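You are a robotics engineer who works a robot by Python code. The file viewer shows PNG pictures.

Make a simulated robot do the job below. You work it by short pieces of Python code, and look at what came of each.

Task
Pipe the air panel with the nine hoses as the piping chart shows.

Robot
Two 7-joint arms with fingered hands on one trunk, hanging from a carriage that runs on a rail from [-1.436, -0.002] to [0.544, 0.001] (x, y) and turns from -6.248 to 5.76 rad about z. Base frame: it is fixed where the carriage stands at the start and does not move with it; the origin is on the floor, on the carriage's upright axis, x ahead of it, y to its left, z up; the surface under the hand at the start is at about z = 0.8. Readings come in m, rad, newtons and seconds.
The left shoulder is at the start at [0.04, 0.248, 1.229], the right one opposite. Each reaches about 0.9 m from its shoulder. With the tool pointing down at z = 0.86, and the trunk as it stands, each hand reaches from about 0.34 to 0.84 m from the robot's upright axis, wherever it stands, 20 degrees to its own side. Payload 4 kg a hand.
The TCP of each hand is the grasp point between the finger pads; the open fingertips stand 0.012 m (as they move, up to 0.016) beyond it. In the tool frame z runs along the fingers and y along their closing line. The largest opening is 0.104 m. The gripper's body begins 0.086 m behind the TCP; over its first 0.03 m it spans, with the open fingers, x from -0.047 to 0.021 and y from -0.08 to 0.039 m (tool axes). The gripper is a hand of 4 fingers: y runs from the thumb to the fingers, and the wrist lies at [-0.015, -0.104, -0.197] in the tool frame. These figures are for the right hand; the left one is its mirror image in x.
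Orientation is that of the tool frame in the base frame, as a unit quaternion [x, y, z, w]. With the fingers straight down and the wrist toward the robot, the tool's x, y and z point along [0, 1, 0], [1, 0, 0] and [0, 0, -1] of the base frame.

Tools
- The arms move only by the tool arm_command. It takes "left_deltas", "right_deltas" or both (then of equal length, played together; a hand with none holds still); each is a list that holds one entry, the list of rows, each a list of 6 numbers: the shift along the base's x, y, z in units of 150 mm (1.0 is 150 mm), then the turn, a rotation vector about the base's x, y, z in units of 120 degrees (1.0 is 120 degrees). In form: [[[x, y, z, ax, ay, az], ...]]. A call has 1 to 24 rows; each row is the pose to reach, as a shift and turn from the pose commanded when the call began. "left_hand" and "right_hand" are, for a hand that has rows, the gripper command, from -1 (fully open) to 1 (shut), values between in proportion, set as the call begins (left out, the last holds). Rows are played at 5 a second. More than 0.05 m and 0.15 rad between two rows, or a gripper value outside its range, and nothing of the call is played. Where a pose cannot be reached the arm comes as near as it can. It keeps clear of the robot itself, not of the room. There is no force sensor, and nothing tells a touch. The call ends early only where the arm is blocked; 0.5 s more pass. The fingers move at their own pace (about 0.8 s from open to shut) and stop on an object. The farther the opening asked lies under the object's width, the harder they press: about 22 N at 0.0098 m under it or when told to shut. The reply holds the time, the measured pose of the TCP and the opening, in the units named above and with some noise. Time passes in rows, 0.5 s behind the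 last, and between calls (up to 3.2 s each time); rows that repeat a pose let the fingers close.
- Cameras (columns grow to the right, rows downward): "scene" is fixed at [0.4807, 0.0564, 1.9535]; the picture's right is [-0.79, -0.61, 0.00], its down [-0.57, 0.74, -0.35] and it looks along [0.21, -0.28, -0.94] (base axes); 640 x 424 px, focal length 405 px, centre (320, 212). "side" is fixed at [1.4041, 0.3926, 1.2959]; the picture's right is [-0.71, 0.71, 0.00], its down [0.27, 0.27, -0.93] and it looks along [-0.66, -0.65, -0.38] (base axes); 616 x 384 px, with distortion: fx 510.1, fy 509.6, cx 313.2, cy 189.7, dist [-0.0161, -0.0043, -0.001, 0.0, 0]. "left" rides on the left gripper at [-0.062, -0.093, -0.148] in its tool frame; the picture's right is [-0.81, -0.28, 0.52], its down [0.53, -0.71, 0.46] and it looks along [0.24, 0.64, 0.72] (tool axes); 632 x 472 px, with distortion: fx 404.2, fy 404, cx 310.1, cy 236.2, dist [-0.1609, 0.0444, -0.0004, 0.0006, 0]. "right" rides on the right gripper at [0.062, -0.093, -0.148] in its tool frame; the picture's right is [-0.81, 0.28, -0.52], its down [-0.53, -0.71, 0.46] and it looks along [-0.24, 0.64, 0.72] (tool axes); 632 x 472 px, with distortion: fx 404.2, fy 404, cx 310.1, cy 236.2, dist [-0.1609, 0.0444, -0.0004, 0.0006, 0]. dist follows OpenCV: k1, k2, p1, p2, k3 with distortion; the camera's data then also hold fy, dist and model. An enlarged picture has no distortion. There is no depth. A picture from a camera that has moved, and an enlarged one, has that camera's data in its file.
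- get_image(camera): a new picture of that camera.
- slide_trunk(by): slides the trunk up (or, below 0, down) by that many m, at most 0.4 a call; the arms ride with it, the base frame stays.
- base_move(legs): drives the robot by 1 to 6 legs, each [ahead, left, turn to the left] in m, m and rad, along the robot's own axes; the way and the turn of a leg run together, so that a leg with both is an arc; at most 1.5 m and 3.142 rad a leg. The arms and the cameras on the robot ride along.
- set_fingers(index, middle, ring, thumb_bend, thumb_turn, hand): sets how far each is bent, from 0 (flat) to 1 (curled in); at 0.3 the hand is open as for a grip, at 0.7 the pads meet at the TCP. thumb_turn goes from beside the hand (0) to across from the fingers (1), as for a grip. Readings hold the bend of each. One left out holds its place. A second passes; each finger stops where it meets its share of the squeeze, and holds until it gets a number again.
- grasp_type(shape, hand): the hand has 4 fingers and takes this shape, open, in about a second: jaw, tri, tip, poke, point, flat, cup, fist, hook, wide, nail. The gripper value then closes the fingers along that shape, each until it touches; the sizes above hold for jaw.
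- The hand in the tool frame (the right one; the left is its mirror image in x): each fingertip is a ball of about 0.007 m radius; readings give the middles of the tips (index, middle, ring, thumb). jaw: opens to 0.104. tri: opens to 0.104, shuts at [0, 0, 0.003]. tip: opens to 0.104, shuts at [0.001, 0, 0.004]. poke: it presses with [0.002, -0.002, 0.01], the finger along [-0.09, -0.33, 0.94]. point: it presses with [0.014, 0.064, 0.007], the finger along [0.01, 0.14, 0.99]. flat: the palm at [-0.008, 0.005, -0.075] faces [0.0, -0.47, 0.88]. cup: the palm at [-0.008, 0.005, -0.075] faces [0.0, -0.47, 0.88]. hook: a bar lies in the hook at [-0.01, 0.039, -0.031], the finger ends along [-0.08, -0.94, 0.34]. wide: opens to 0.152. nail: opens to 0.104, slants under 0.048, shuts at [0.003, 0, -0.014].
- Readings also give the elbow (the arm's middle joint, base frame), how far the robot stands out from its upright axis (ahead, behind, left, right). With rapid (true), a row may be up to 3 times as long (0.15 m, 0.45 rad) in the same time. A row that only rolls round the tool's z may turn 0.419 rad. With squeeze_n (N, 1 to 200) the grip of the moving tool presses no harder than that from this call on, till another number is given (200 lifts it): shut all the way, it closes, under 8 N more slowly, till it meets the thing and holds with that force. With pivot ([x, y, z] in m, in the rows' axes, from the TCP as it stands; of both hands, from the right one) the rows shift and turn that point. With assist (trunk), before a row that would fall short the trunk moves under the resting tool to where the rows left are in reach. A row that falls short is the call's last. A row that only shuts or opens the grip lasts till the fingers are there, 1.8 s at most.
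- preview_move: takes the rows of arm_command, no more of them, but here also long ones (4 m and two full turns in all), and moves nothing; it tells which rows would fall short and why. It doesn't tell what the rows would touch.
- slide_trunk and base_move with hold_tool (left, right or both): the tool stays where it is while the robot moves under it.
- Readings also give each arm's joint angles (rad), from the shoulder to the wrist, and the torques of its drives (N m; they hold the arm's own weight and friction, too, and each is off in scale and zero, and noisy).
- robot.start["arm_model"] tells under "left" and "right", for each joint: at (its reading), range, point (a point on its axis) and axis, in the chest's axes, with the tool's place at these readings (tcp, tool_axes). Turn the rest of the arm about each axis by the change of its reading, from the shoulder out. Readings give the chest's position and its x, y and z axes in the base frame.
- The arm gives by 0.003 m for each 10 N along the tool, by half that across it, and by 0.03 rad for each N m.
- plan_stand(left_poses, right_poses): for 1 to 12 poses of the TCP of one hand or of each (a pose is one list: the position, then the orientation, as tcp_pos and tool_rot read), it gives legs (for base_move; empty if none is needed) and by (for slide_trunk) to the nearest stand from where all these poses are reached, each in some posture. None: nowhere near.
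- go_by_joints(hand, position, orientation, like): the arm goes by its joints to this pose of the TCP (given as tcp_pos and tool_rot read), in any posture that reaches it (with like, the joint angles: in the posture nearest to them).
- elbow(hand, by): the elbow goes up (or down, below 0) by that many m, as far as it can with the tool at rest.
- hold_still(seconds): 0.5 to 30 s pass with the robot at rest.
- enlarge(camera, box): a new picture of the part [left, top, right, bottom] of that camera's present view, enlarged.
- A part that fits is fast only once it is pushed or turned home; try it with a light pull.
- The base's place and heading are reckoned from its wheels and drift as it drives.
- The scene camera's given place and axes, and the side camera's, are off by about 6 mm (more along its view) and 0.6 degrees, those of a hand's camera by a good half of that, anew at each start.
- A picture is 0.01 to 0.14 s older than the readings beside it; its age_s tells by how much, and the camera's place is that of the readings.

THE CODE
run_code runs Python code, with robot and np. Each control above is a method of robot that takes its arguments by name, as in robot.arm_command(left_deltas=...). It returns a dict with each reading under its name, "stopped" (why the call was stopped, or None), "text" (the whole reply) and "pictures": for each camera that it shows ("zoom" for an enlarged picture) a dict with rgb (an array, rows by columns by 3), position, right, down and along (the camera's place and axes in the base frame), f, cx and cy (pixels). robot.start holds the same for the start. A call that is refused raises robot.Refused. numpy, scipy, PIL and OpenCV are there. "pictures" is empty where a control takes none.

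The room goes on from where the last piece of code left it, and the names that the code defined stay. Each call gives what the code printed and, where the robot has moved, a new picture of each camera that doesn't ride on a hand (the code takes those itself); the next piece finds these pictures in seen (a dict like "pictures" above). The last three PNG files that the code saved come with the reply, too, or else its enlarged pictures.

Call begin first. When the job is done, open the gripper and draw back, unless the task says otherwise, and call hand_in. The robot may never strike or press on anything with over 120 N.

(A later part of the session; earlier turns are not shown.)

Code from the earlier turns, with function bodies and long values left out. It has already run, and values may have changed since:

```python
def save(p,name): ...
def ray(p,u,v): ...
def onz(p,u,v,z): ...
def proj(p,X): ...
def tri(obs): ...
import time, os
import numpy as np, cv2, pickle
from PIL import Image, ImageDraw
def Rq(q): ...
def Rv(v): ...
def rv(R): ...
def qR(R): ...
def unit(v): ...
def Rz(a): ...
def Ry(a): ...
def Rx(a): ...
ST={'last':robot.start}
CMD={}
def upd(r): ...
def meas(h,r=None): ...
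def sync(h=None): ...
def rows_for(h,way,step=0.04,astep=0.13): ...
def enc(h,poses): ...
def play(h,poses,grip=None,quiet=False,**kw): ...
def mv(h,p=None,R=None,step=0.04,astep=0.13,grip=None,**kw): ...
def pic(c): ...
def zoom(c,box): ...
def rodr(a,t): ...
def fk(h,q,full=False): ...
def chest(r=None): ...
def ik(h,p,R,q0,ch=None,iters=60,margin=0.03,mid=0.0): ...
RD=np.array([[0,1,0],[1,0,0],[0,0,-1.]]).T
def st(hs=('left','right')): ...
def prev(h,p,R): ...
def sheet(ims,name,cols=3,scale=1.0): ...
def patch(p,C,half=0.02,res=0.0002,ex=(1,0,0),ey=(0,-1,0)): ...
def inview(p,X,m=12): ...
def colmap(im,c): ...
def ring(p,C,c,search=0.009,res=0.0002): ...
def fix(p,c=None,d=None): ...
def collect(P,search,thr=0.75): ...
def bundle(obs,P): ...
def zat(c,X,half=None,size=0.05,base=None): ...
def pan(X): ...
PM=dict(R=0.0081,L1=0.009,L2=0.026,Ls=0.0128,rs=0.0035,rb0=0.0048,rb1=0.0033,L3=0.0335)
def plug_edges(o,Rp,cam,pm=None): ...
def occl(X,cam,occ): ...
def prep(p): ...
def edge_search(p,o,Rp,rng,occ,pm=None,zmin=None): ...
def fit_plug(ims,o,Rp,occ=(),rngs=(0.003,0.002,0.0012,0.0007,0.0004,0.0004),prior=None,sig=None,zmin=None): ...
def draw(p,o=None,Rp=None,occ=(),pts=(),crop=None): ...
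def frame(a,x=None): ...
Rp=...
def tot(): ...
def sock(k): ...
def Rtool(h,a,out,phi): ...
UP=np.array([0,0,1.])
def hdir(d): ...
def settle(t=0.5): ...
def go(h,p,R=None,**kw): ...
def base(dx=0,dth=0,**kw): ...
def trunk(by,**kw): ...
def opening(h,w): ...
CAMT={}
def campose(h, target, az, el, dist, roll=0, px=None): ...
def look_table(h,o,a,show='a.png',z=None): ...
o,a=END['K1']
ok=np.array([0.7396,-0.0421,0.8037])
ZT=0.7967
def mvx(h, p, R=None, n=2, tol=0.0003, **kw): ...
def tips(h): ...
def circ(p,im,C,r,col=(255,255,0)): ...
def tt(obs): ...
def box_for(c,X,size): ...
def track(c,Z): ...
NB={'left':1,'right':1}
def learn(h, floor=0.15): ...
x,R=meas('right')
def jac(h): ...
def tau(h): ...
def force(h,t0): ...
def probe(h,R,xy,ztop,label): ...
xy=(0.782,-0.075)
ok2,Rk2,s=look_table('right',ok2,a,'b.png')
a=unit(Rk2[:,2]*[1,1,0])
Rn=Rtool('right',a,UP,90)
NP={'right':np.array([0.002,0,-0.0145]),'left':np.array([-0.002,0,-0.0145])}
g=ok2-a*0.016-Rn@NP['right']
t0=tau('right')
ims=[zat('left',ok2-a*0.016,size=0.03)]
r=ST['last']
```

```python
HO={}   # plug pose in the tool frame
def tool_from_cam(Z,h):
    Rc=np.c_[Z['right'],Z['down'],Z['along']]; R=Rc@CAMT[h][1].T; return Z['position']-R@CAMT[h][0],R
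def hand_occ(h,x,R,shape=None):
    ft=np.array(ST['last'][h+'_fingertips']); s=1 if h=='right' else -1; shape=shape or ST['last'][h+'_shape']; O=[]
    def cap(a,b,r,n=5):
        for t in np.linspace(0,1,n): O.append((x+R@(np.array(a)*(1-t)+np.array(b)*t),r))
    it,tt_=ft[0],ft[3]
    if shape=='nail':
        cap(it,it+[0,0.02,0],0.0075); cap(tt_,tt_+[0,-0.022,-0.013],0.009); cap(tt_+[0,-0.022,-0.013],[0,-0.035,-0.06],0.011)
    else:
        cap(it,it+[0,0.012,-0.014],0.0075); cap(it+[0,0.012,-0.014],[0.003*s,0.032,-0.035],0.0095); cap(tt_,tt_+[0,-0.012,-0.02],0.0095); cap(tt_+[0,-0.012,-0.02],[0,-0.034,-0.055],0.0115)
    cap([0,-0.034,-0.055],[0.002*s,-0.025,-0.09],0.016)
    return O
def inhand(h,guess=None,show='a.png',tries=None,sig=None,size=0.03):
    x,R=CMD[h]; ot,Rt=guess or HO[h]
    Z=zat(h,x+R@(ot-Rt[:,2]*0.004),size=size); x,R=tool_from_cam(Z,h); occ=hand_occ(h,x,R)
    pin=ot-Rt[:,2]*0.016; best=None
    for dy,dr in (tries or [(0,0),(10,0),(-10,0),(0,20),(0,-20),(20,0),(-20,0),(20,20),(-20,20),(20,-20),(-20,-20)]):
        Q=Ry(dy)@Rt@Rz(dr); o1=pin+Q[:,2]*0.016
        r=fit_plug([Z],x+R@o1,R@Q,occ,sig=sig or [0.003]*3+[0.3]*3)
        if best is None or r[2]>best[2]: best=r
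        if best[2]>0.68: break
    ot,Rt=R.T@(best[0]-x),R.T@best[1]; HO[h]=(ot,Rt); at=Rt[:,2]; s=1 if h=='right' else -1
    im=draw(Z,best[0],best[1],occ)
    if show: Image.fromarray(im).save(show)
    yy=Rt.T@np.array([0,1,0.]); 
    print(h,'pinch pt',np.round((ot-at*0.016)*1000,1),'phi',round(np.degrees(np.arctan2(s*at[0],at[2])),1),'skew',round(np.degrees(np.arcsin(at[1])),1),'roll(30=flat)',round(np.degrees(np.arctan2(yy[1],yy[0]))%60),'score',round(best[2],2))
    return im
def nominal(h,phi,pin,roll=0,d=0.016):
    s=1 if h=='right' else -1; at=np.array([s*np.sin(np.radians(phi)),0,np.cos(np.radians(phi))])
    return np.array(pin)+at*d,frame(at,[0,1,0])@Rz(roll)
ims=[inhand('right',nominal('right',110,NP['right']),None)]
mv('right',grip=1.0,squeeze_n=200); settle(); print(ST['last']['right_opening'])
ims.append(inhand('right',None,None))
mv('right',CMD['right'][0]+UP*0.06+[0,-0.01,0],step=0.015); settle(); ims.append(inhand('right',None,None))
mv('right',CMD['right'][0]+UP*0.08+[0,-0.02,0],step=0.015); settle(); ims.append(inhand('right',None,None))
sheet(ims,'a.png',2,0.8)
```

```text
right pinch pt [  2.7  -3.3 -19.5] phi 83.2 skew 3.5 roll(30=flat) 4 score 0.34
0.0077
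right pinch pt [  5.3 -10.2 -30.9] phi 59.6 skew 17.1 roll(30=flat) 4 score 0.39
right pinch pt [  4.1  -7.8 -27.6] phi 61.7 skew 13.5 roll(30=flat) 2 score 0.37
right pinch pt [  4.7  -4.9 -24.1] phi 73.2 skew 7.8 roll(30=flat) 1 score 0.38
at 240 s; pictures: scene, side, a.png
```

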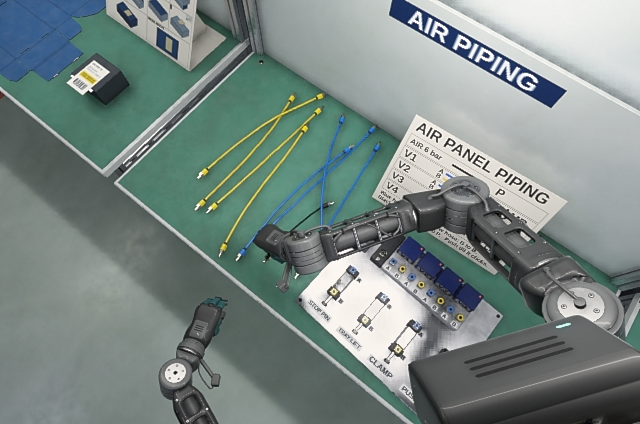

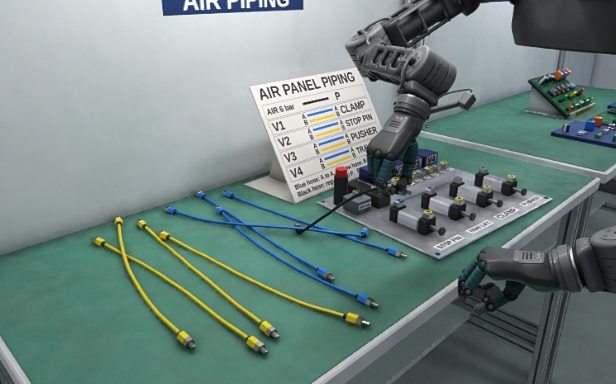

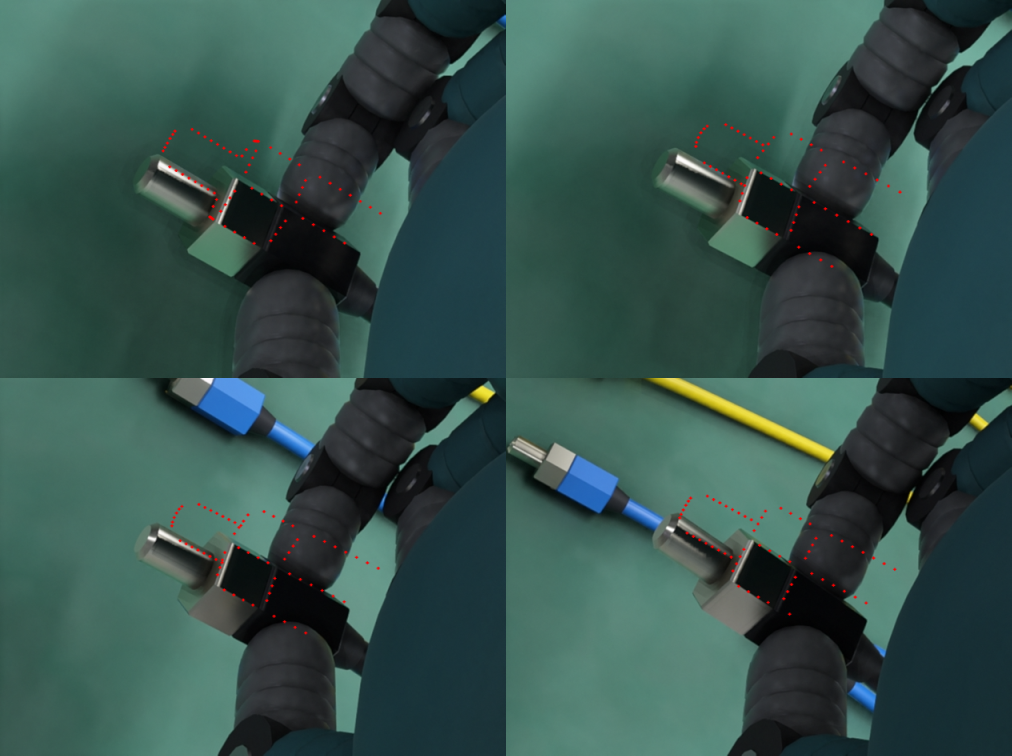

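```python
def gradmaps(p):
    if '_g' not in p:
        f=prep(p); gx=cv2.Sobel(f,cv2.CV_32F,1,0,ksize=3)/4; gy=cv2.Sobel(f,cv2.CV_32F,0,1,ksize=3)/4; G=[]
        sc_=p.get('_sc',8000.)
        for k in range(8):
            t=np.pi*k/8; g=np.linalg.norm(gx*np.cos(t)+gy*np.sin(t),axis=2); g2=np.linalg.norm(-gx*np.sin(t)+gy*np.cos(t),axis=2)
            g=np.clip((g-0.7*g2-3)/10,0,1); w=max(1,int(0.0004*sc_)); g=cv2.dilate(g,cv2.getStructuringElement(cv2.MORPH_ELLIPSE,(2*w+1,2*w+1))); G.append(cv2.GaussianBlur(g,(0,0),w))
        p['_g']=np.array(G)
    return p['_g']
def coarse(p,cands,occ=(),rng=0.006,top=6,zmin=None):
    # slide each candidate pose across the picture; return the best few, shifted
    out=[]; H,W=p['rgb'].shape[:2]
    for o,Rp in cands:
        dist=(o-p['position'])@p['along']; sc_=p['f']/dist; p.setdefault('_sc',sc_); G=gradmaps(p)
        P,T,Wt=plug_edges(o,Rp,p['position']); X=o+P@Rp.T; k=occl(X,p['position'],occ)
        if zmin is not None: k&=X[:,2]>zmin
        if k.sum()<10: continue
        X,T,Wt=X[k],T[k],Wt[k]; uv=proj(p,X); t=proj(p,X+T@Rp.T*0.0005)-uv
        b=np.round((np.arctan2(t[:,0],-t[:,1])%np.pi)/(np.pi/8)).astype(int)%8
        stp=max(1,int(0.0004*sc_)); n=int(rng*sc_/stp); g=np.arange(-n,n+1)*stp
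        U=np.clip(np.round(uv[:,0]).astype(int)[:,None,None]+g[None,None,:],0,W-1); V=np.clip(np.round(uv[:,1]).astype(int)[:,None,None]+g[None,:,None],0,H-1)
        S=(G[b[:,None,None],V,U]*Wt[:,None,None]).sum(0)/(Wt.sum()+8); j,i=np.unravel_index(S.argmax(),S.shape)
        out.append((S[j,i],o+(g[i]*p['right']+g[j]*p['down'])/sc_,Rp))
    out.sort(key=lambda t:-t[0]); return out[:top]
def inhand(h,guess=None,show='a.png',dys=(0,-10,10,-20,20),drs=(0,15,30,45),sig=None,size=0.03,rng=0.006):
    x,R=CMD[h]; ot,Rt=guess or HO[h]
    Z=zat(h,x+R@(ot-Rt[:,2]*0.004),size=size); x,R=tool_from_cam(Z,h); occ=hand_occ(h,x,R)
    pin=ot-Rt[:,2]*0.016; C=[]
    for dy in dys:
        for dr in drs:
            Q=Ry(dy)@Rt@Rz(dr); C.append((x+R@(pin+Q[:,2]*0.016),R@Q))
    F=[fit_plug([Z],o,Q,occ,rngs=(0.0015,0.001,0.0007,0.0004,0.0004),sig=sig or [0.002]*3+[0.2]*3) for s,o,Q in coarse(Z,C,occ,rng)]
    best=max(F,key=lambda r:r[2])
    ot,Rt=R.T@(best[0]-x),R.T@best[1]; HO[h]=(ot,Rt); at=Rt[:,2]; s=1 if h=='right' else -1
    im=draw(Z,best[0],best[1],occ); ST['Z'+h]=Z
    if show: Image.fromarray(im).save(show)
    yy=Rt.T@np.array([0,1,0.]); 
    print(h,'pinch pt',np.round((ot-at*0.016)*1000,1),'phi',round(np.degrees(np.arctan2(s*at[0],at[2])),1),'skew',round(np.degrees(np.arcsin(at[1])),1),'roll(30=flat)',round(np.degrees(np.arctan2(yy[1],yy[0]))%60),'score',round(best[2],2))
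    return im
t=time.time(); ims=[inhand('right',nominal('right',120,NP['right']),None)]; print(time.time()-t)
settle(5); ims.append(inhand('right',None,None))
x,R=CMD['right']
ims.append(zat('side',x+[0,-0.13,-0.06],size=0.13)); ims.append(zat('scene',x+[0,-0.13,-0.06],size=0.16))
sheet(ims,'a.png',2)
```

```text
right pinch pt [ 4.4 -4.1 -9.9] phi 97.7 skew -1.5 roll(30=flat) 10 score 0.76
2.3285367488861084
right pinch pt [ 3.6 -2.8 -8. ] phi 95.8 skew -2.3 roll(30=flat) 11 score 0.75
at 245 s; pictures: scene, side, a.png
```

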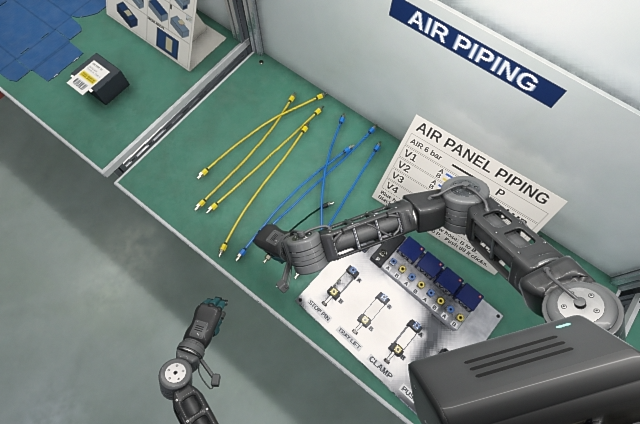

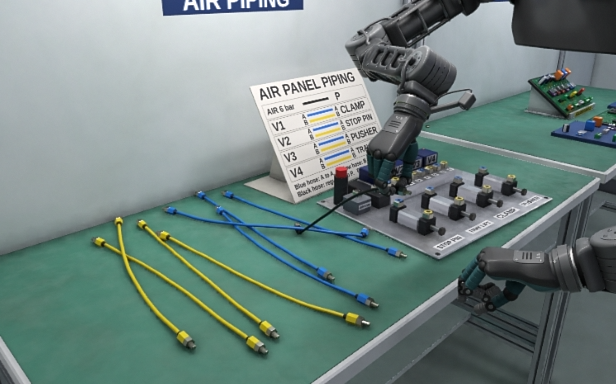

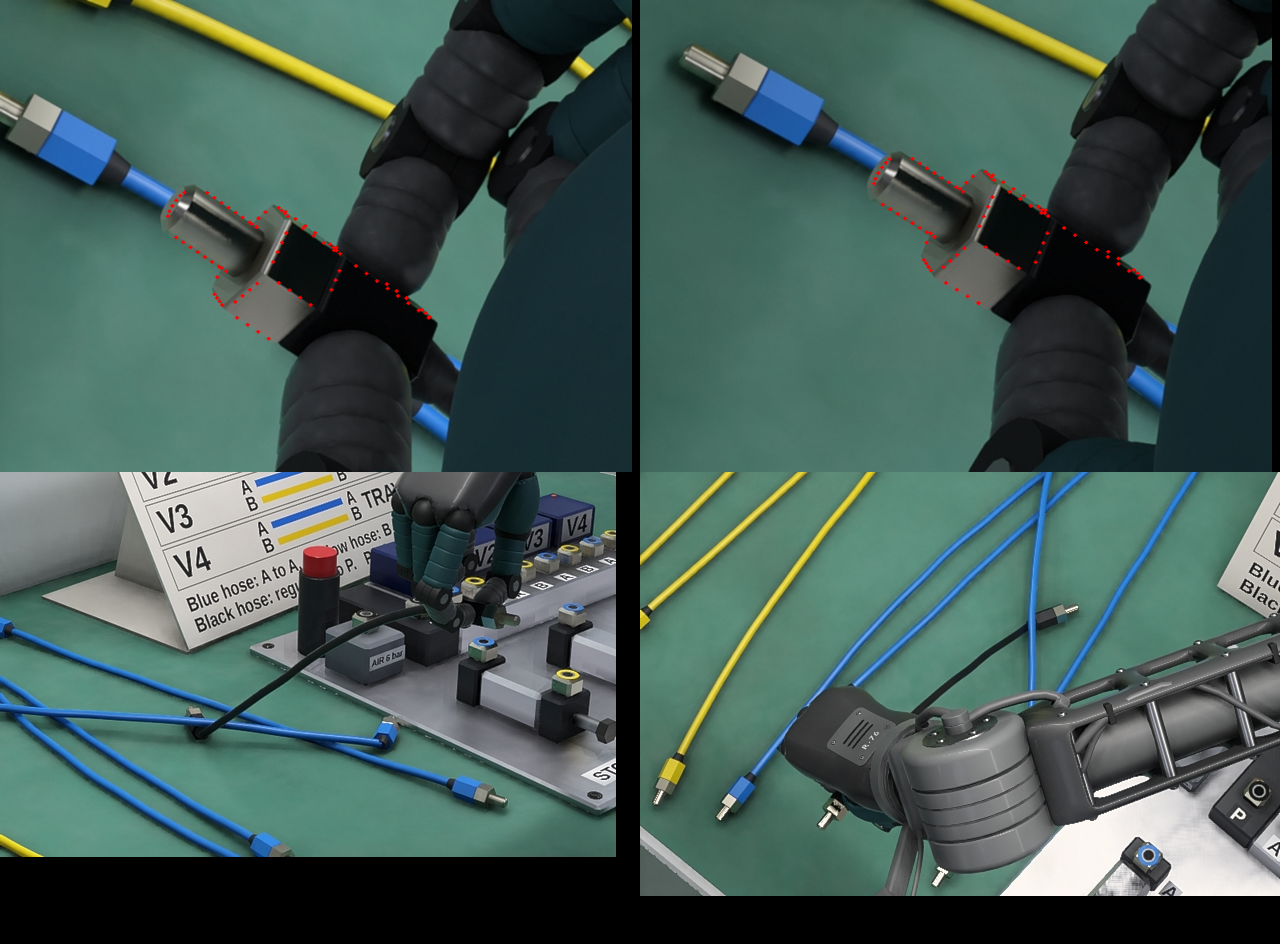

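```python
print('trunk bottom',onz(fix(seen['side'],'side'),516,44,1.2), ray(fix(seen['side'],'side'),516,44))
pl=np.array([0.66,0.22,1.0]); go('left',pl,Rz(-45)@RD); learn('left')
r=go('right',[0.73,-0.09,1.02],step=0.015); settle(); ims=[zat('side',[0.73,-0.2,0.92],size=0.16)]
r=go('right',[0.73,-0.12,1.10],step=0.015); settle(); ims.append(zat('side',[0.73,-0.2,0.95],size=0.18))
st(); sheet(ims,'a.png',2)
```

```text
trunk bottom [0.5369 0.0032 1.2   ] (array([1.401 , 0.3858, 1.2918]), array([-0.9101, -0.403 , -0.0966]))
left [0.6607, 0.2198, 0.9996] q [0.492, 0.939, -0.6, 1.955, 1.129, -1.112, -0.129] elb [0.3111, 0.5011, 1.1465] open 0.0157
right [0.7288, -0.1208, 1.1045] q [1.077, 0.641, -1.033, 1.881, 0.691, -1.546, 0.988] elb [0.4391, -0.4219, 1.202] open 0.0073
base [0.1505, 0.0031, 0.004] chest [0.1488, 0.0006, 1.3167] out [0.633, 0.094, 0.583, 0.499] t 251.0
at 251 s; pictures: scene, side, a.png
```

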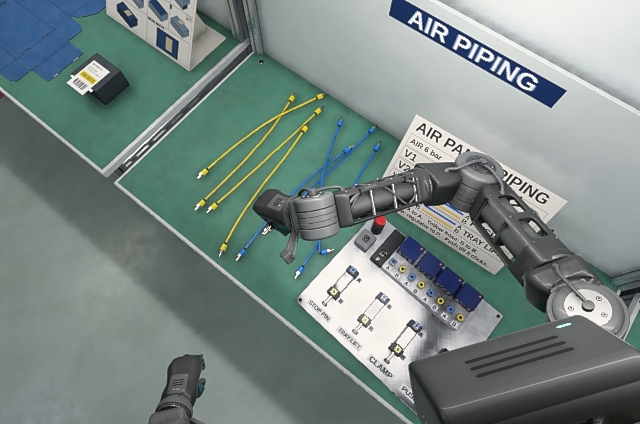

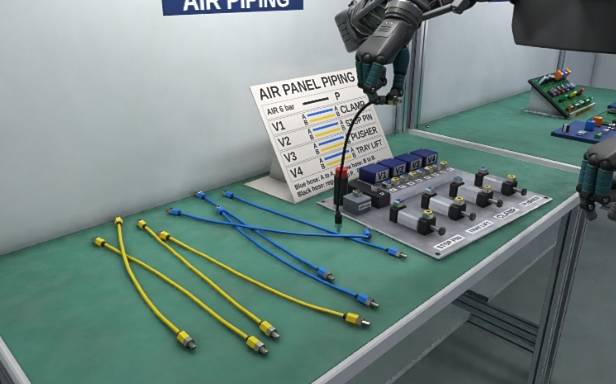

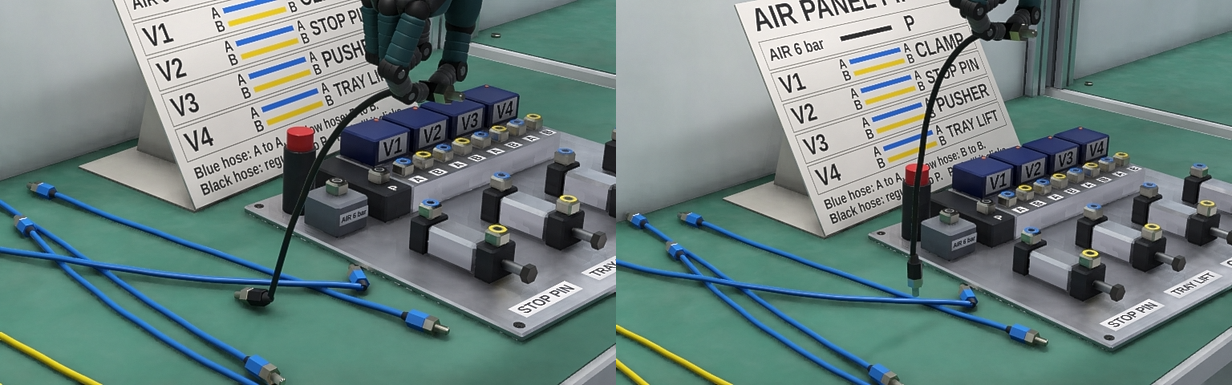

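```python
def play2(PL,PR,gl=None,gr=None,**kw):
    n=max(len(PL),len(PR)); r=None
    for i in range(0,n,24):
        cl,cr=PL[i:i+24],PR[i:i+24]; a={'left_deltas':[enc('left',cl)],'right_deltas':[enc('right',cr)]}
        if i==0 and gl is not None: a['left_hand']=float(gl)
        if i==0 and gr is not None: a['right_hand']=float(gr)
        r=upd(robot.arm_command(**a,**kw)); r['bad']=False
        for h,c in (('left',cl),('right',cr)):
            CMD[h]=c[-1]; p,R=meas(h); e=np.linalg.norm(p-c[-1][0]); ea=np.linalg.norm(rv(R@c[-1][1].T))
            if r['stopped'] or e>0.012 or ea>0.08: print('!!',h,r['stopped'],round(e,4),round(ea,3)); r['bad']=True
        if r['bad']: print(r['text'][-400:]); resync(); return r
    return r
def resync(h=None):
    sync(h)
    for k in ([h] if h else NB): NB[k]=1
def lerp(A,B,n):
    w=rv(B[1]@A[1].T); return [(A[0]+(np.array(B[0])-A[0])*i/n,Rv(w*i/n)@A[1]) for i in range(1,n+1)]
def go2(L,Rr,step=0.03,astep=0.11,check=True):
    L=(np.array(L[0],float),L[1]); Rr=(np.array(Rr[0],float),Rr[1])
    n=max(len(rows_for('left',[L],step,astep)),len(rows_for('right',[Rr],step,astep)))
    if check:
        m=min(n,8); t=robot.preview_move(left_deltas=[enc('left',lerp(CMD['left'],L,m))],right_deltas=[enc('right',lerp(CMD['right'],Rr,m))])['text']
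        if not t.startswith('every row'): print('NOT MOVED',t[:600]); return None
    return play2(lerp(CMD['left'],L,n),lerp(CMD['right'],Rr,n))
def trunk(by,**kw):
    r=upd(robot.slide_trunk(by=float(by),**kw)); settle(); resync()
    if r['stopped']: print('!! trunk',r['stopped'])
DOWN=-UP
def Rins(h,psi,phi=48): return Rtool(h,DOWN,hdir(psi),phi)
trunk(0.13)
go2(([0.62,0.22,1.05],CMD['left'][1]),([0.66,-0.12,1.25],Rz(70)@CMD['right'][1])); st()
for psi in (135,160,180):
    print(psi,prev('left',np.array([0.70,-0.02,0.99]),Rins('left',psi))[:300])
```

```text
left [0.6183, 0.2182, 1.0487] q [0.293, 0.99, -0.639, 1.99, 1.023, -0.918, -0.12] elb [0.2672, 0.5086, 1.2667] open 0.0157
right [0.6605, -0.1203, 1.2485] q [1.054, 0.819, -0.937, 1.868, 1.511, -1.276, -0.337] elb [0.4071, -0.4702, 1.3458] open 0.0073
base [0.1505, 0.0031, 0.004] chest [0.1492, -0.0011, 1.4461] out [0.565, 0.094, 0.592, 0.55] t 260.0
135 every row is in reach
left fingertips at the last pose, as now bent (base frame): [[0.691, -0.033, 0.987], [0.681, 0.003, 1.028], [0.686, 0.002, 1.046], [0.711, -0.011, 0.988]]
160 every row is in reach
left fingertips at the last pose, as now bent (base frame): [[0.696, -0.035, 0.987], [0.673, -0.007, 1.028], [0.677, -0.006, 1.046], [0.706, -0.006, 0.988]]
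180 every row is in reach
left fingertips at the last pose, as now bent (base frame): [[0.701, -0.035, 0.987], [0.67, -0.017, 1.028], [0.674, -0.014, 1.046], [0.7, -0.005, 0.988]]
at 260 s; pictures: scene, side
```

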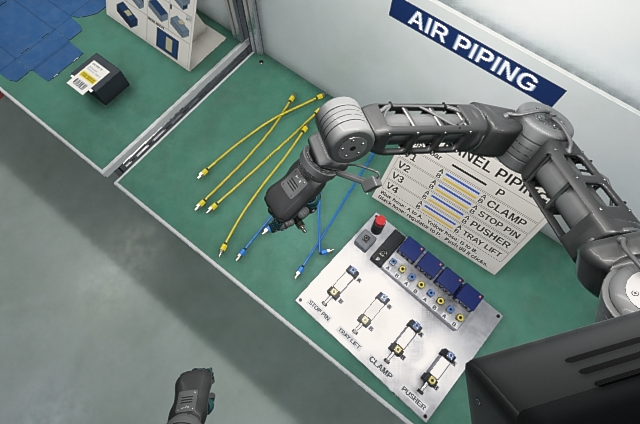

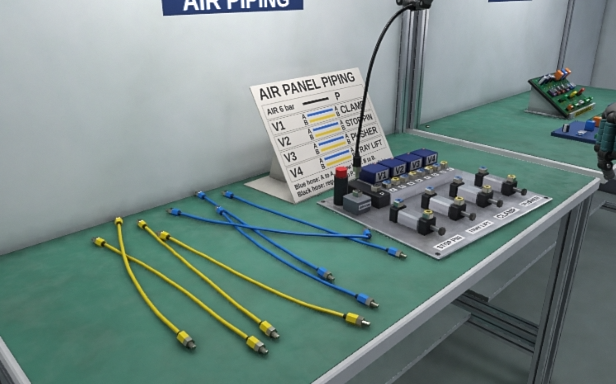

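```python
Rl=Rins('left',150)
go('right',[0.60,-0.04,1.25],step=0.015)
go('left',np.array([0.72,-0.08,0.98])+hdir(150)*0.09+UP*0.0,Rl,grip=opening('left',0.045)); learn('left'); st()
ims=[]
for i in range(6):
    settle(0.7); ims.append(pic('left'))
sheet(ims,'a.png',3,0.66)
```

```text
left [0.6419, -0.0365, 0.9804] q [0.586, 0.534, -1.187, 1.583, 1.403, -0.51, -1.857] elb [0.3607, 0.388, 1.209] open 0.0472
right [0.6012, -0.0401, 1.2504] q [1.061, 0.709, -1.005, 2.046, 1.351, -1.278, -0.049] elb [0.425, -0.4401, 1.3326] open 0.0073
base [0.1505, 0.0031, 0.004] chest [0.1491, -0.0011, 1.4461] out [0.524, 0.094, 0.468, 0.518] t 267.4
at 272 s; pictures: scene, side, a.png
```

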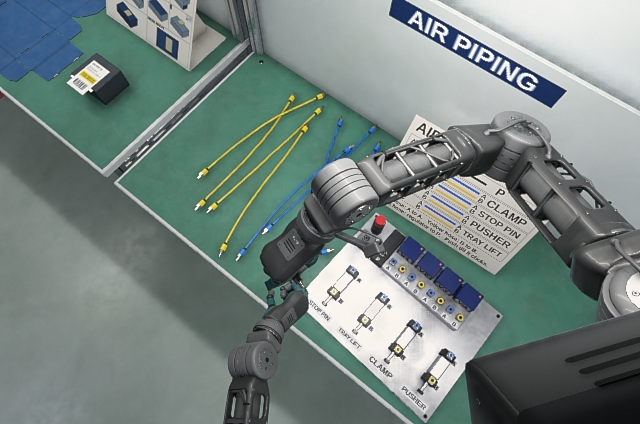

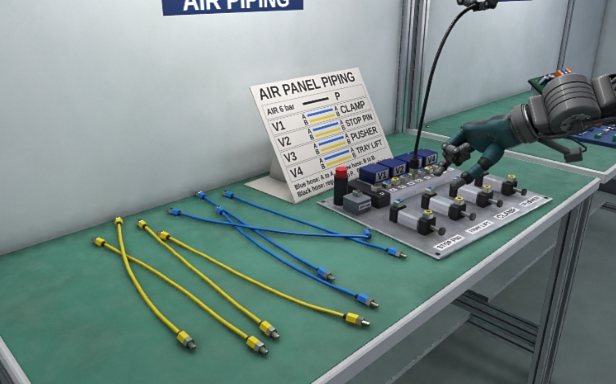

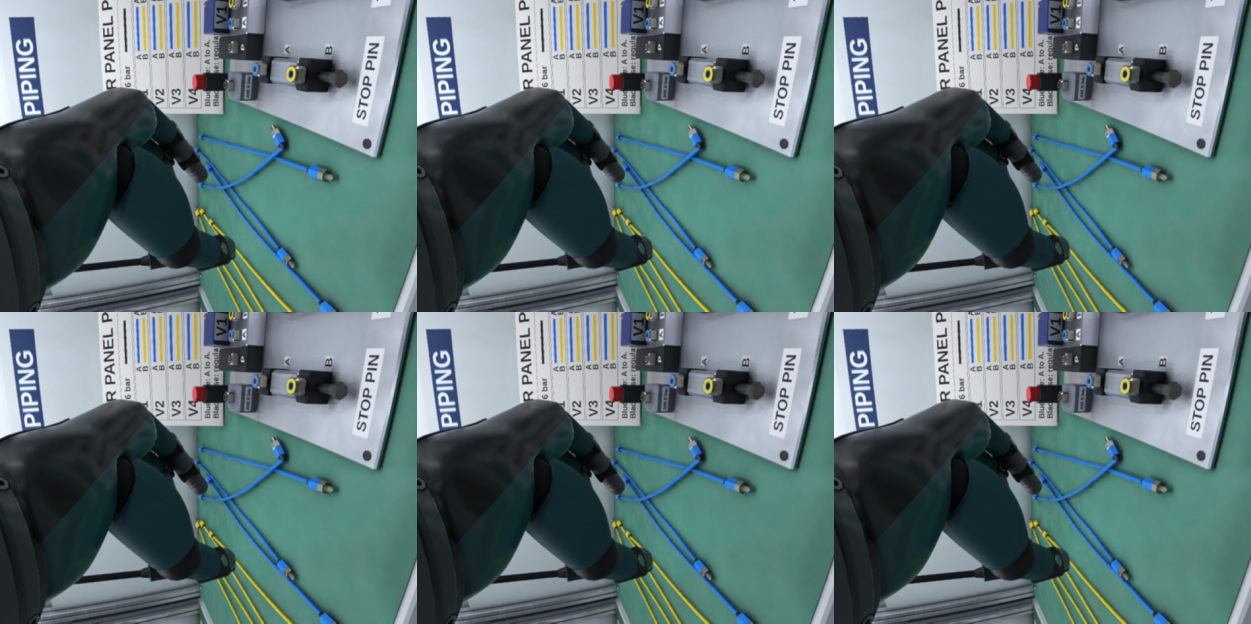

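```python
X,e=tri([(fix(ims[-1]),228,396),(fix(seen['side'],'side'),416,155)]); print(X,e)
def lookpose(h,X,R,dist=0.21,px=(0.27,0.12)):
    v=unit([px[0] if h=='left' else -px[0],px[1],1])*dist; return np.array(X)-R@(CAMT[h][0]+CAMT[h][1]@v)
K=X+DOWN*0.026
pl=lookpose('left',K+UP*0.01,Rl); print(pl-K,(K-pl)@Rl)
go('left',pl,Rl); learn('left'); settle(4.0)
Za=zat('left',K+UP*0.01,size=0.04); Zb=zat('side',K+UP*0.01,size=0.04); sheet([Za,Zb],'a.png',2)
```

```text
[ 0.7023 -0.0671  1.0209] [0.0048, 0.0048]
[0.0032 0.0019 0.0688] [-0.0523  0.0032  0.0446]
at 277 s; pictures: scene, side, a.png
```

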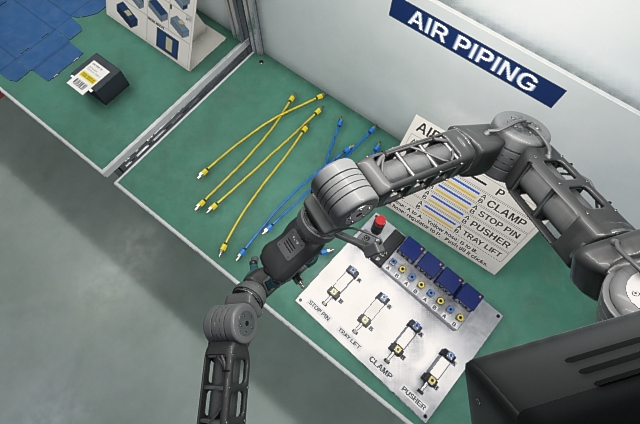

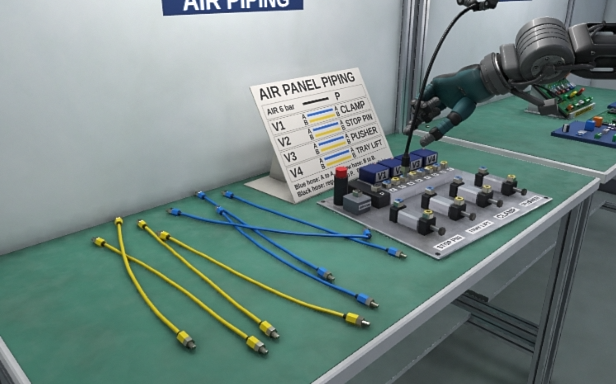

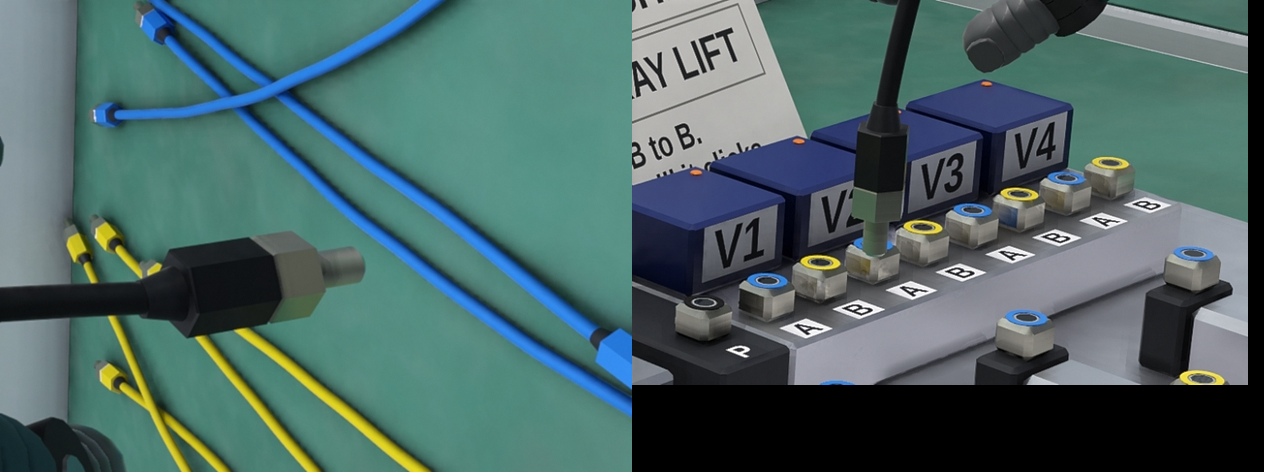

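```python
PM.update(R=0.00793,L2=0.0256,L1=0.00885,Ls=0.0117,rs=0.00335)
def find_plug(Z,o,a,occ=(),tilts=(0,),rng=0.008,rolls=(0,15,30,45),sig=None,top=5,zmin=None):
    C=[]; F=frame(a,np.cross(a,Z['position']-o)); mid=o-F[:,2]*0.013
    for tx in tilts:
        for ty in tilts:
            for dr in rolls:
                Q=F@Rx(tx)@Ry(ty)@Rz(dr); C.append((mid+Q[:,2]*0.013,Q))
    R_=[]
    for s,o1,Q in coarse(Z,C,occ,rng,top,zmin):
        r=fit_plug([Z],o1,Q,occ,rngs=(0.002,0.0015,0.001),sig=sig or [0.01]*3+[0.2]*3,zmin=zmin)
        R_.append(fit_plug([Z],r[0],r[1],occ,rngs=(0.001,0.0007,0.0004,0.0004),sig=sig or [0.01]*3+[0.2]*3,zmin=zmin))
    return max(R_,key=lambda r:r[2])
go('left',K+UP*0.055+hdir(150)*0.025,Rl,step=0.01); learn('left'); settle(5.0)
for i in range(3):
    Za=zat('left',K+UP*0.01,size=0.04); x,R=tool_from_cam(Za,'left')
    o,Rp,s=find_plug(Za,K,DOWN,hand_occ('left',x,R),tilts=(0,-8,8),rng=0.02) if i==0 else fit_plug([Za],o,Rp,hand_occ('left',x,R))
    print(o,Rp[:,2],Rp[:,0],s); settle(0.5)
Zb=zat('side',o+UP*0.01,size=0.04); sheet([draw(Za,o,Rp),draw(Zb,o,Rp)],'a.png',2)
```

```text
[ 0.7033 -0.0701  0.991 ] [ 0.0116 -0.0169 -0.9998] [0.8614 0.5079 0.0014] 0.7552224517378123
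[ 0.7033 -0.0701  0.991 ] [ 0.0111 -0.0162 -0.9998] [0.8614 0.5079 0.0014] 0.7522605865388763
[ 0.7033 -0.0701  0.991 ] [ 0.0115 -0.0164 -0.9998] [0.8619 0.5071 0.0016] 0.7583383537168931
at 285 s; pictures: scene, side, a.png
```

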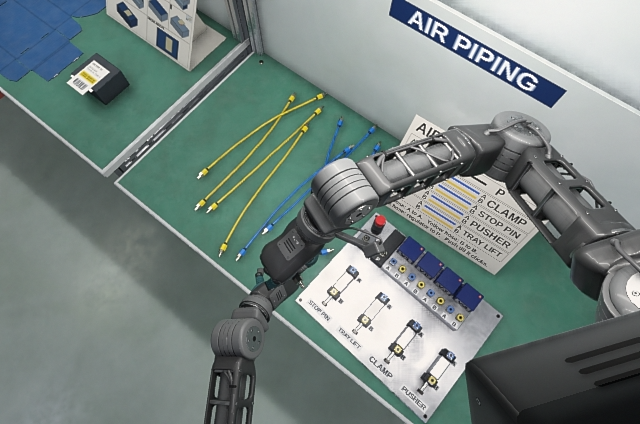

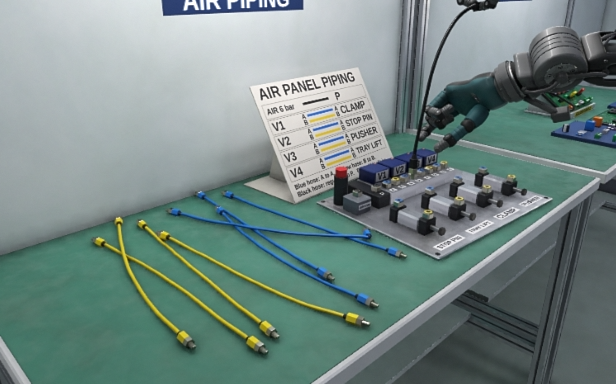

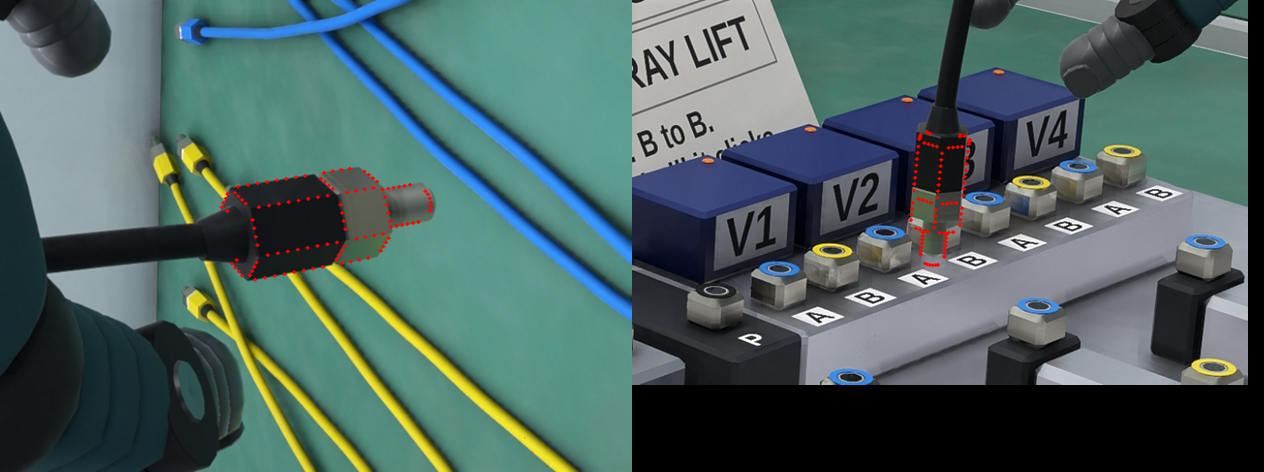

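```python
PIN={'right':np.array([0.0,0,0.003]),'left':np.array([0.0,0,0.003])}
def grasp_R(h,Rp,psi,phi=48):
    a=Rp[:,2]; outs=[Rp@hdir(60*k) for k in range(6)]; want=hdir(psi) if np.isscalar(psi) else psi
    out=max(outs,key=lambda v:v@want); return Rtool(h,a,out,phi)
Rl=grasp_R('left',Rp,150); gl=o-Rp[:,2]*0.016-Rl@PIN['left']
mv('left',gl+hdir(150)*0.025,Rl,step=0.012,grip=opening('left',0.032)); learn('left'); mv('left',gl,Rl,step=0.008); learn('left'); settle(1.0)
x,R=CMD['left']; HO['left']=(R.T@(o-x),R.T@Rp)
im=inhand('left',None,None,dys=(0,),drs=(0,))
Z=ST['Zleft']; x,R=tool_from_cam(Z,'left'); ft=np.array(ST['last']['left_fingertips']); print(ft[[0,3]])
for C in ft[[0,3]]: circ(Z,im,x+R@C,0.007)
sheet([im,zat('side',o+UP*0.02,size=0.04),zat('right',o+UP*0.02,size=0.04)],'a.png',2)
```

```text
left pinch pt [2.5 0.8 3.7] phi 52.3 skew -2.8 roll(30=flat) 30 score 0.72
[[-0.0004  0.0237  0.0035]
 [ 0.0008 -0.0249  0.0036]]
at 288 s; pictures: scene, side, a.png
```

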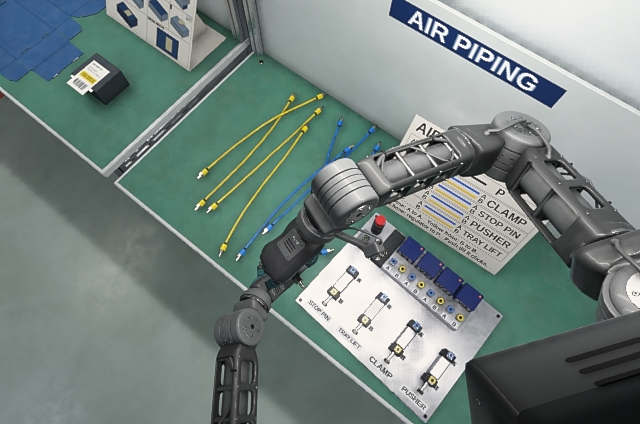

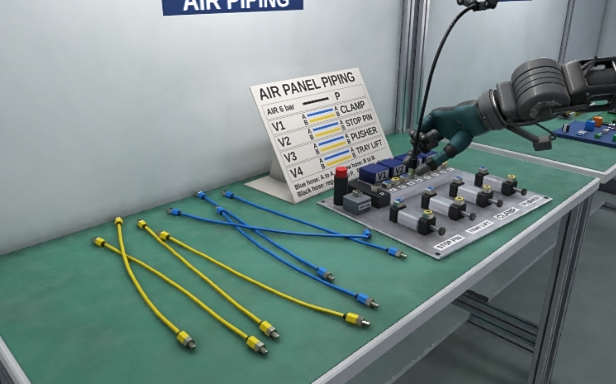

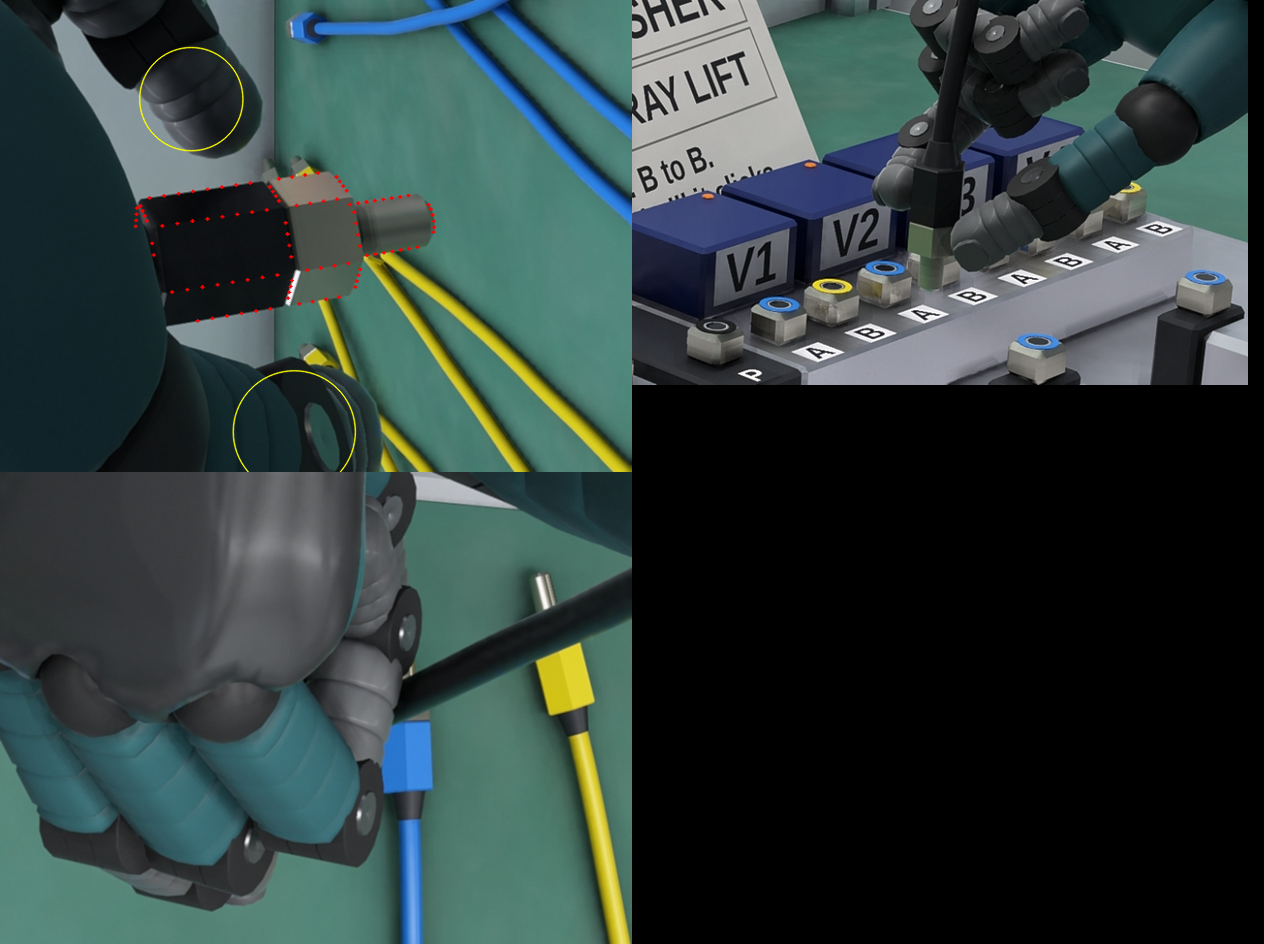

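```python
PIN['left']=np.array([-0.0015,0,0.0038])
upd(robot.set_fingers(hand='left',middle=1.0,ring=1.0)); settle(1.0)
inhand('left',None,None,dys=(0,),drs=(0,))
ot,Rt=HO['left']; d=ot-Rt[:,2]*0.016-PIN['left']; print(d*1000)
mv('left',CMD['left'][0]+CMD['left'][1]@d); settle(1.0); HO['left']=(ot-d,Rt)
ims=[inhand('left',None,None,dys=(0,),drs=(0,))]
mv('left',grip=1.0,squeeze_n=5); settle(); r=ST['last']; print(r['left_opening'],r['left_fingertips'])
ims.append(inhand('left',None,None,dys=(0,),drs=(0,)))
mv('left',grip=1.0,squeeze_n=200); settle(1.0); r=ST['last']; print(r['left_opening'],r['left_fingertips'])
ims.append(inhand('left',None,None,dys=(0,),drs=(0,)))
ims.append(zat('side',o+UP*0.02,size=0.03))
sheet(ims,'a.png',2)
```

```text
left pinch pt [2.  1.1 3.9] phi 52.5 skew -2.9 roll(30=flat) 30 score 0.72
[3.5215 1.1039 0.0848]
left pinch pt [-0.1  1.7  4. ] phi 51.5 skew -1.9 roll(30=flat) 30 score 0.72
0.0 [[-0.0014, 0.0032, 0.0044], [0.0092, -0.0025, -0.0512], [0.0247, -0.0069, -0.0598], [0.0002, -0.0073, 0.0033]]
left pinch pt [ 0.7  0.1 10.9] phi 59.1 skew -11.8 roll(30=flat) 25 score 0.41
0.0 [[-0.0043, -0.0123, -0.0017], [0.009, -0.0016, -0.0579], [0.0252, -0.0043, -0.0651], [0.0059, 0.0066, -0.0021]]
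left pinch pt [2.1 0.6 4. ] phi 40.6 skew -3.6 roll(30=flat) 25 score 0.4
at 296 s; pictures: scene, side, a.png
```

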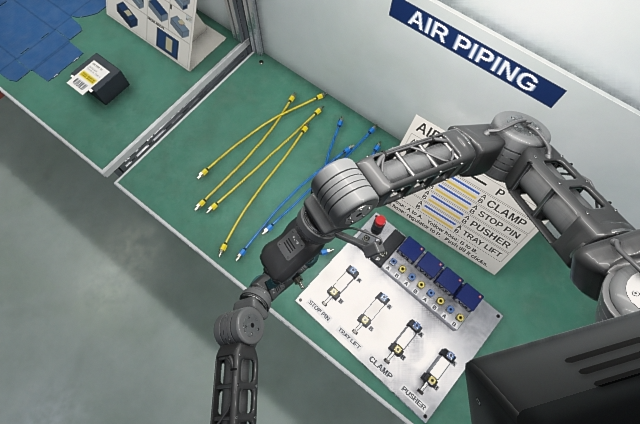

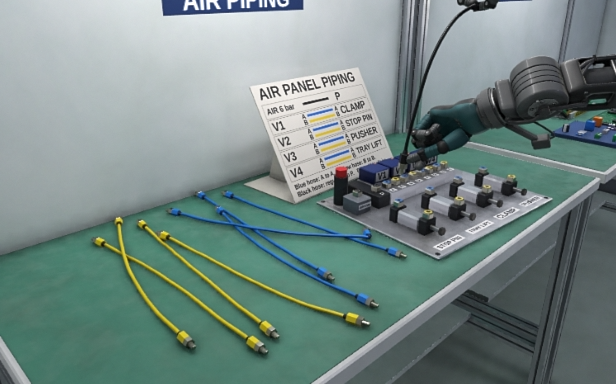

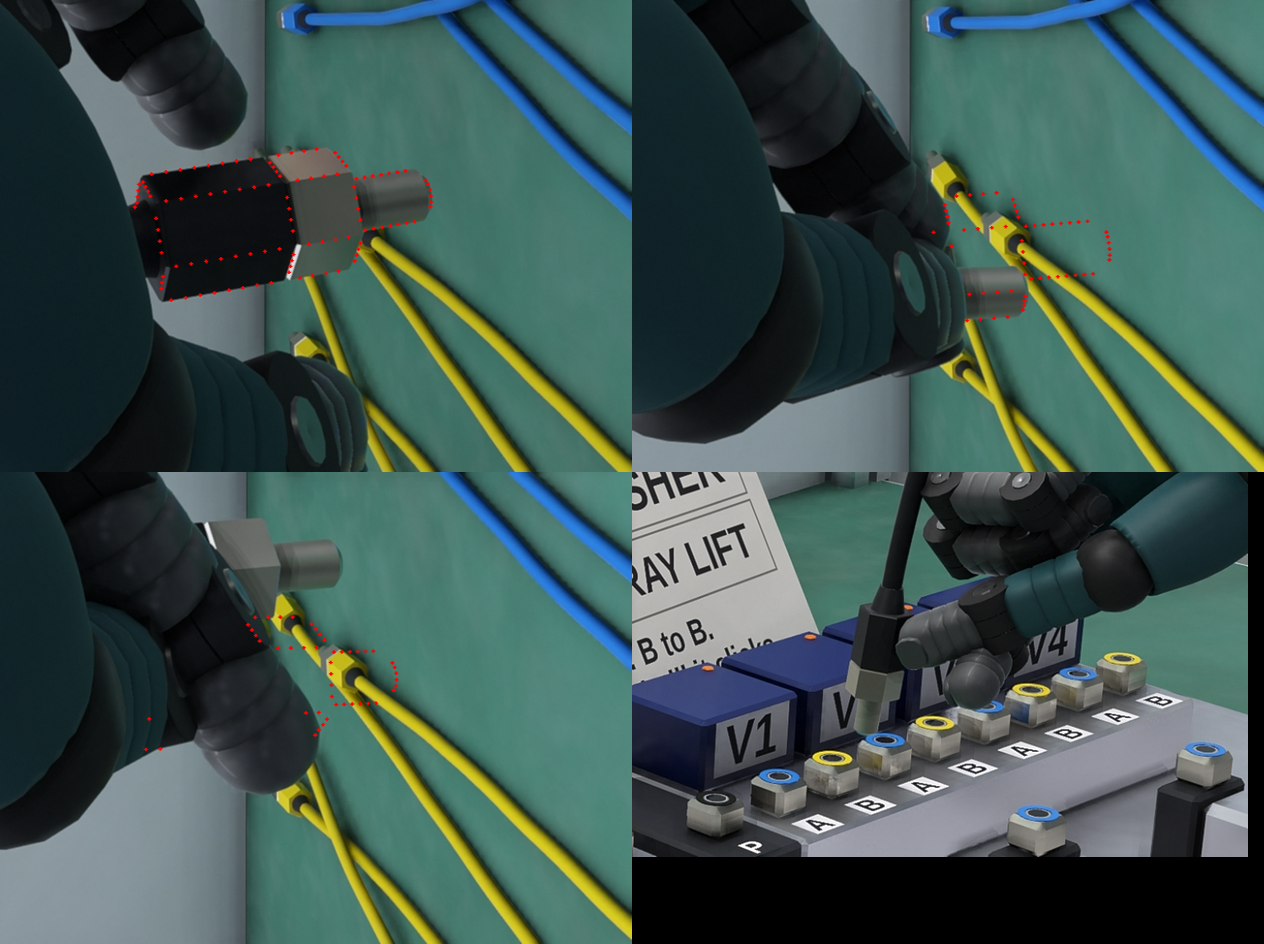

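```python
mv('left',CMD['left'][0]+hdir(150)*0.03,grip=opening('left',0.034),step=0.01)
Rl=Rins('left',150,58)
mv('left',o+UP*0.055+hdir(150)*0.03,Rl,step=0.01); learn('left'); settle(6.0)
def look_air(h,o,a=DOWN,rng=0.015,tilts=(0,-8,8),show='a.png'):
    Z=zat(h,o-a*0.01,size=0.04); x,R=tool_from_cam(Z,h); occ=hand_occ(h,x,R)
    o1,Rp,s=find_plug(Z,o,a,occ,tilts=tilts,rng=rng)
    settle(0.5); Z2=zat(h,o-a*0.01,size=0.04); o2,Rp2,s2=fit_plug([Z2],o1,Rp,occ)
    print('air plug',o2,'axis',np.round(Rp2[:,2],2),'corner az',round(np.degrees(np.arctan2(Rp2[1,0],Rp2[0,0]))%60),'score',round(s2,2),'sway mm',np.round((o2-o1)*1000,1))
    im=draw(Z2,o2,Rp2,occ)
    if show: Image.fromarray(im).save(show)
    return o2,Rp2,s2,im
o,Rp,s,im0=look_air('left',o,show=None)
Rl=grasp_R('left',Rp,150,58); gl=o-Rp[:,2]*0.016-Rl@PIN['left']
mv('left',gl+hdir(150)*0.025,Rl,step=0.012); learn('left'); mv('left',gl,Rl,step=0.006); learn('left'); settle(1.0)
x,R=CMD['left']; HO['left']=(R.T@(o-x),R.T@Rp)
im=inhand('left',None,None,dys=(0,),drs=(0,))
sheet([im,zat('side',o+UP*0.03,size=0.04)],'a.png',2)
```

```text
air plug [ 0.7046 -0.0729  0.9942] axis [ 0.07  0.02 -1.  ] corner az 1 score 0.82 sway mm [ 0.3 -0.4 -0.1]
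left pinch pt [-4.  -2.5  3.4] phi 59.4 skew -1.5 roll(30=flat) 34 score 0.73
at 311 s; pictures: scene, side, a.png
```

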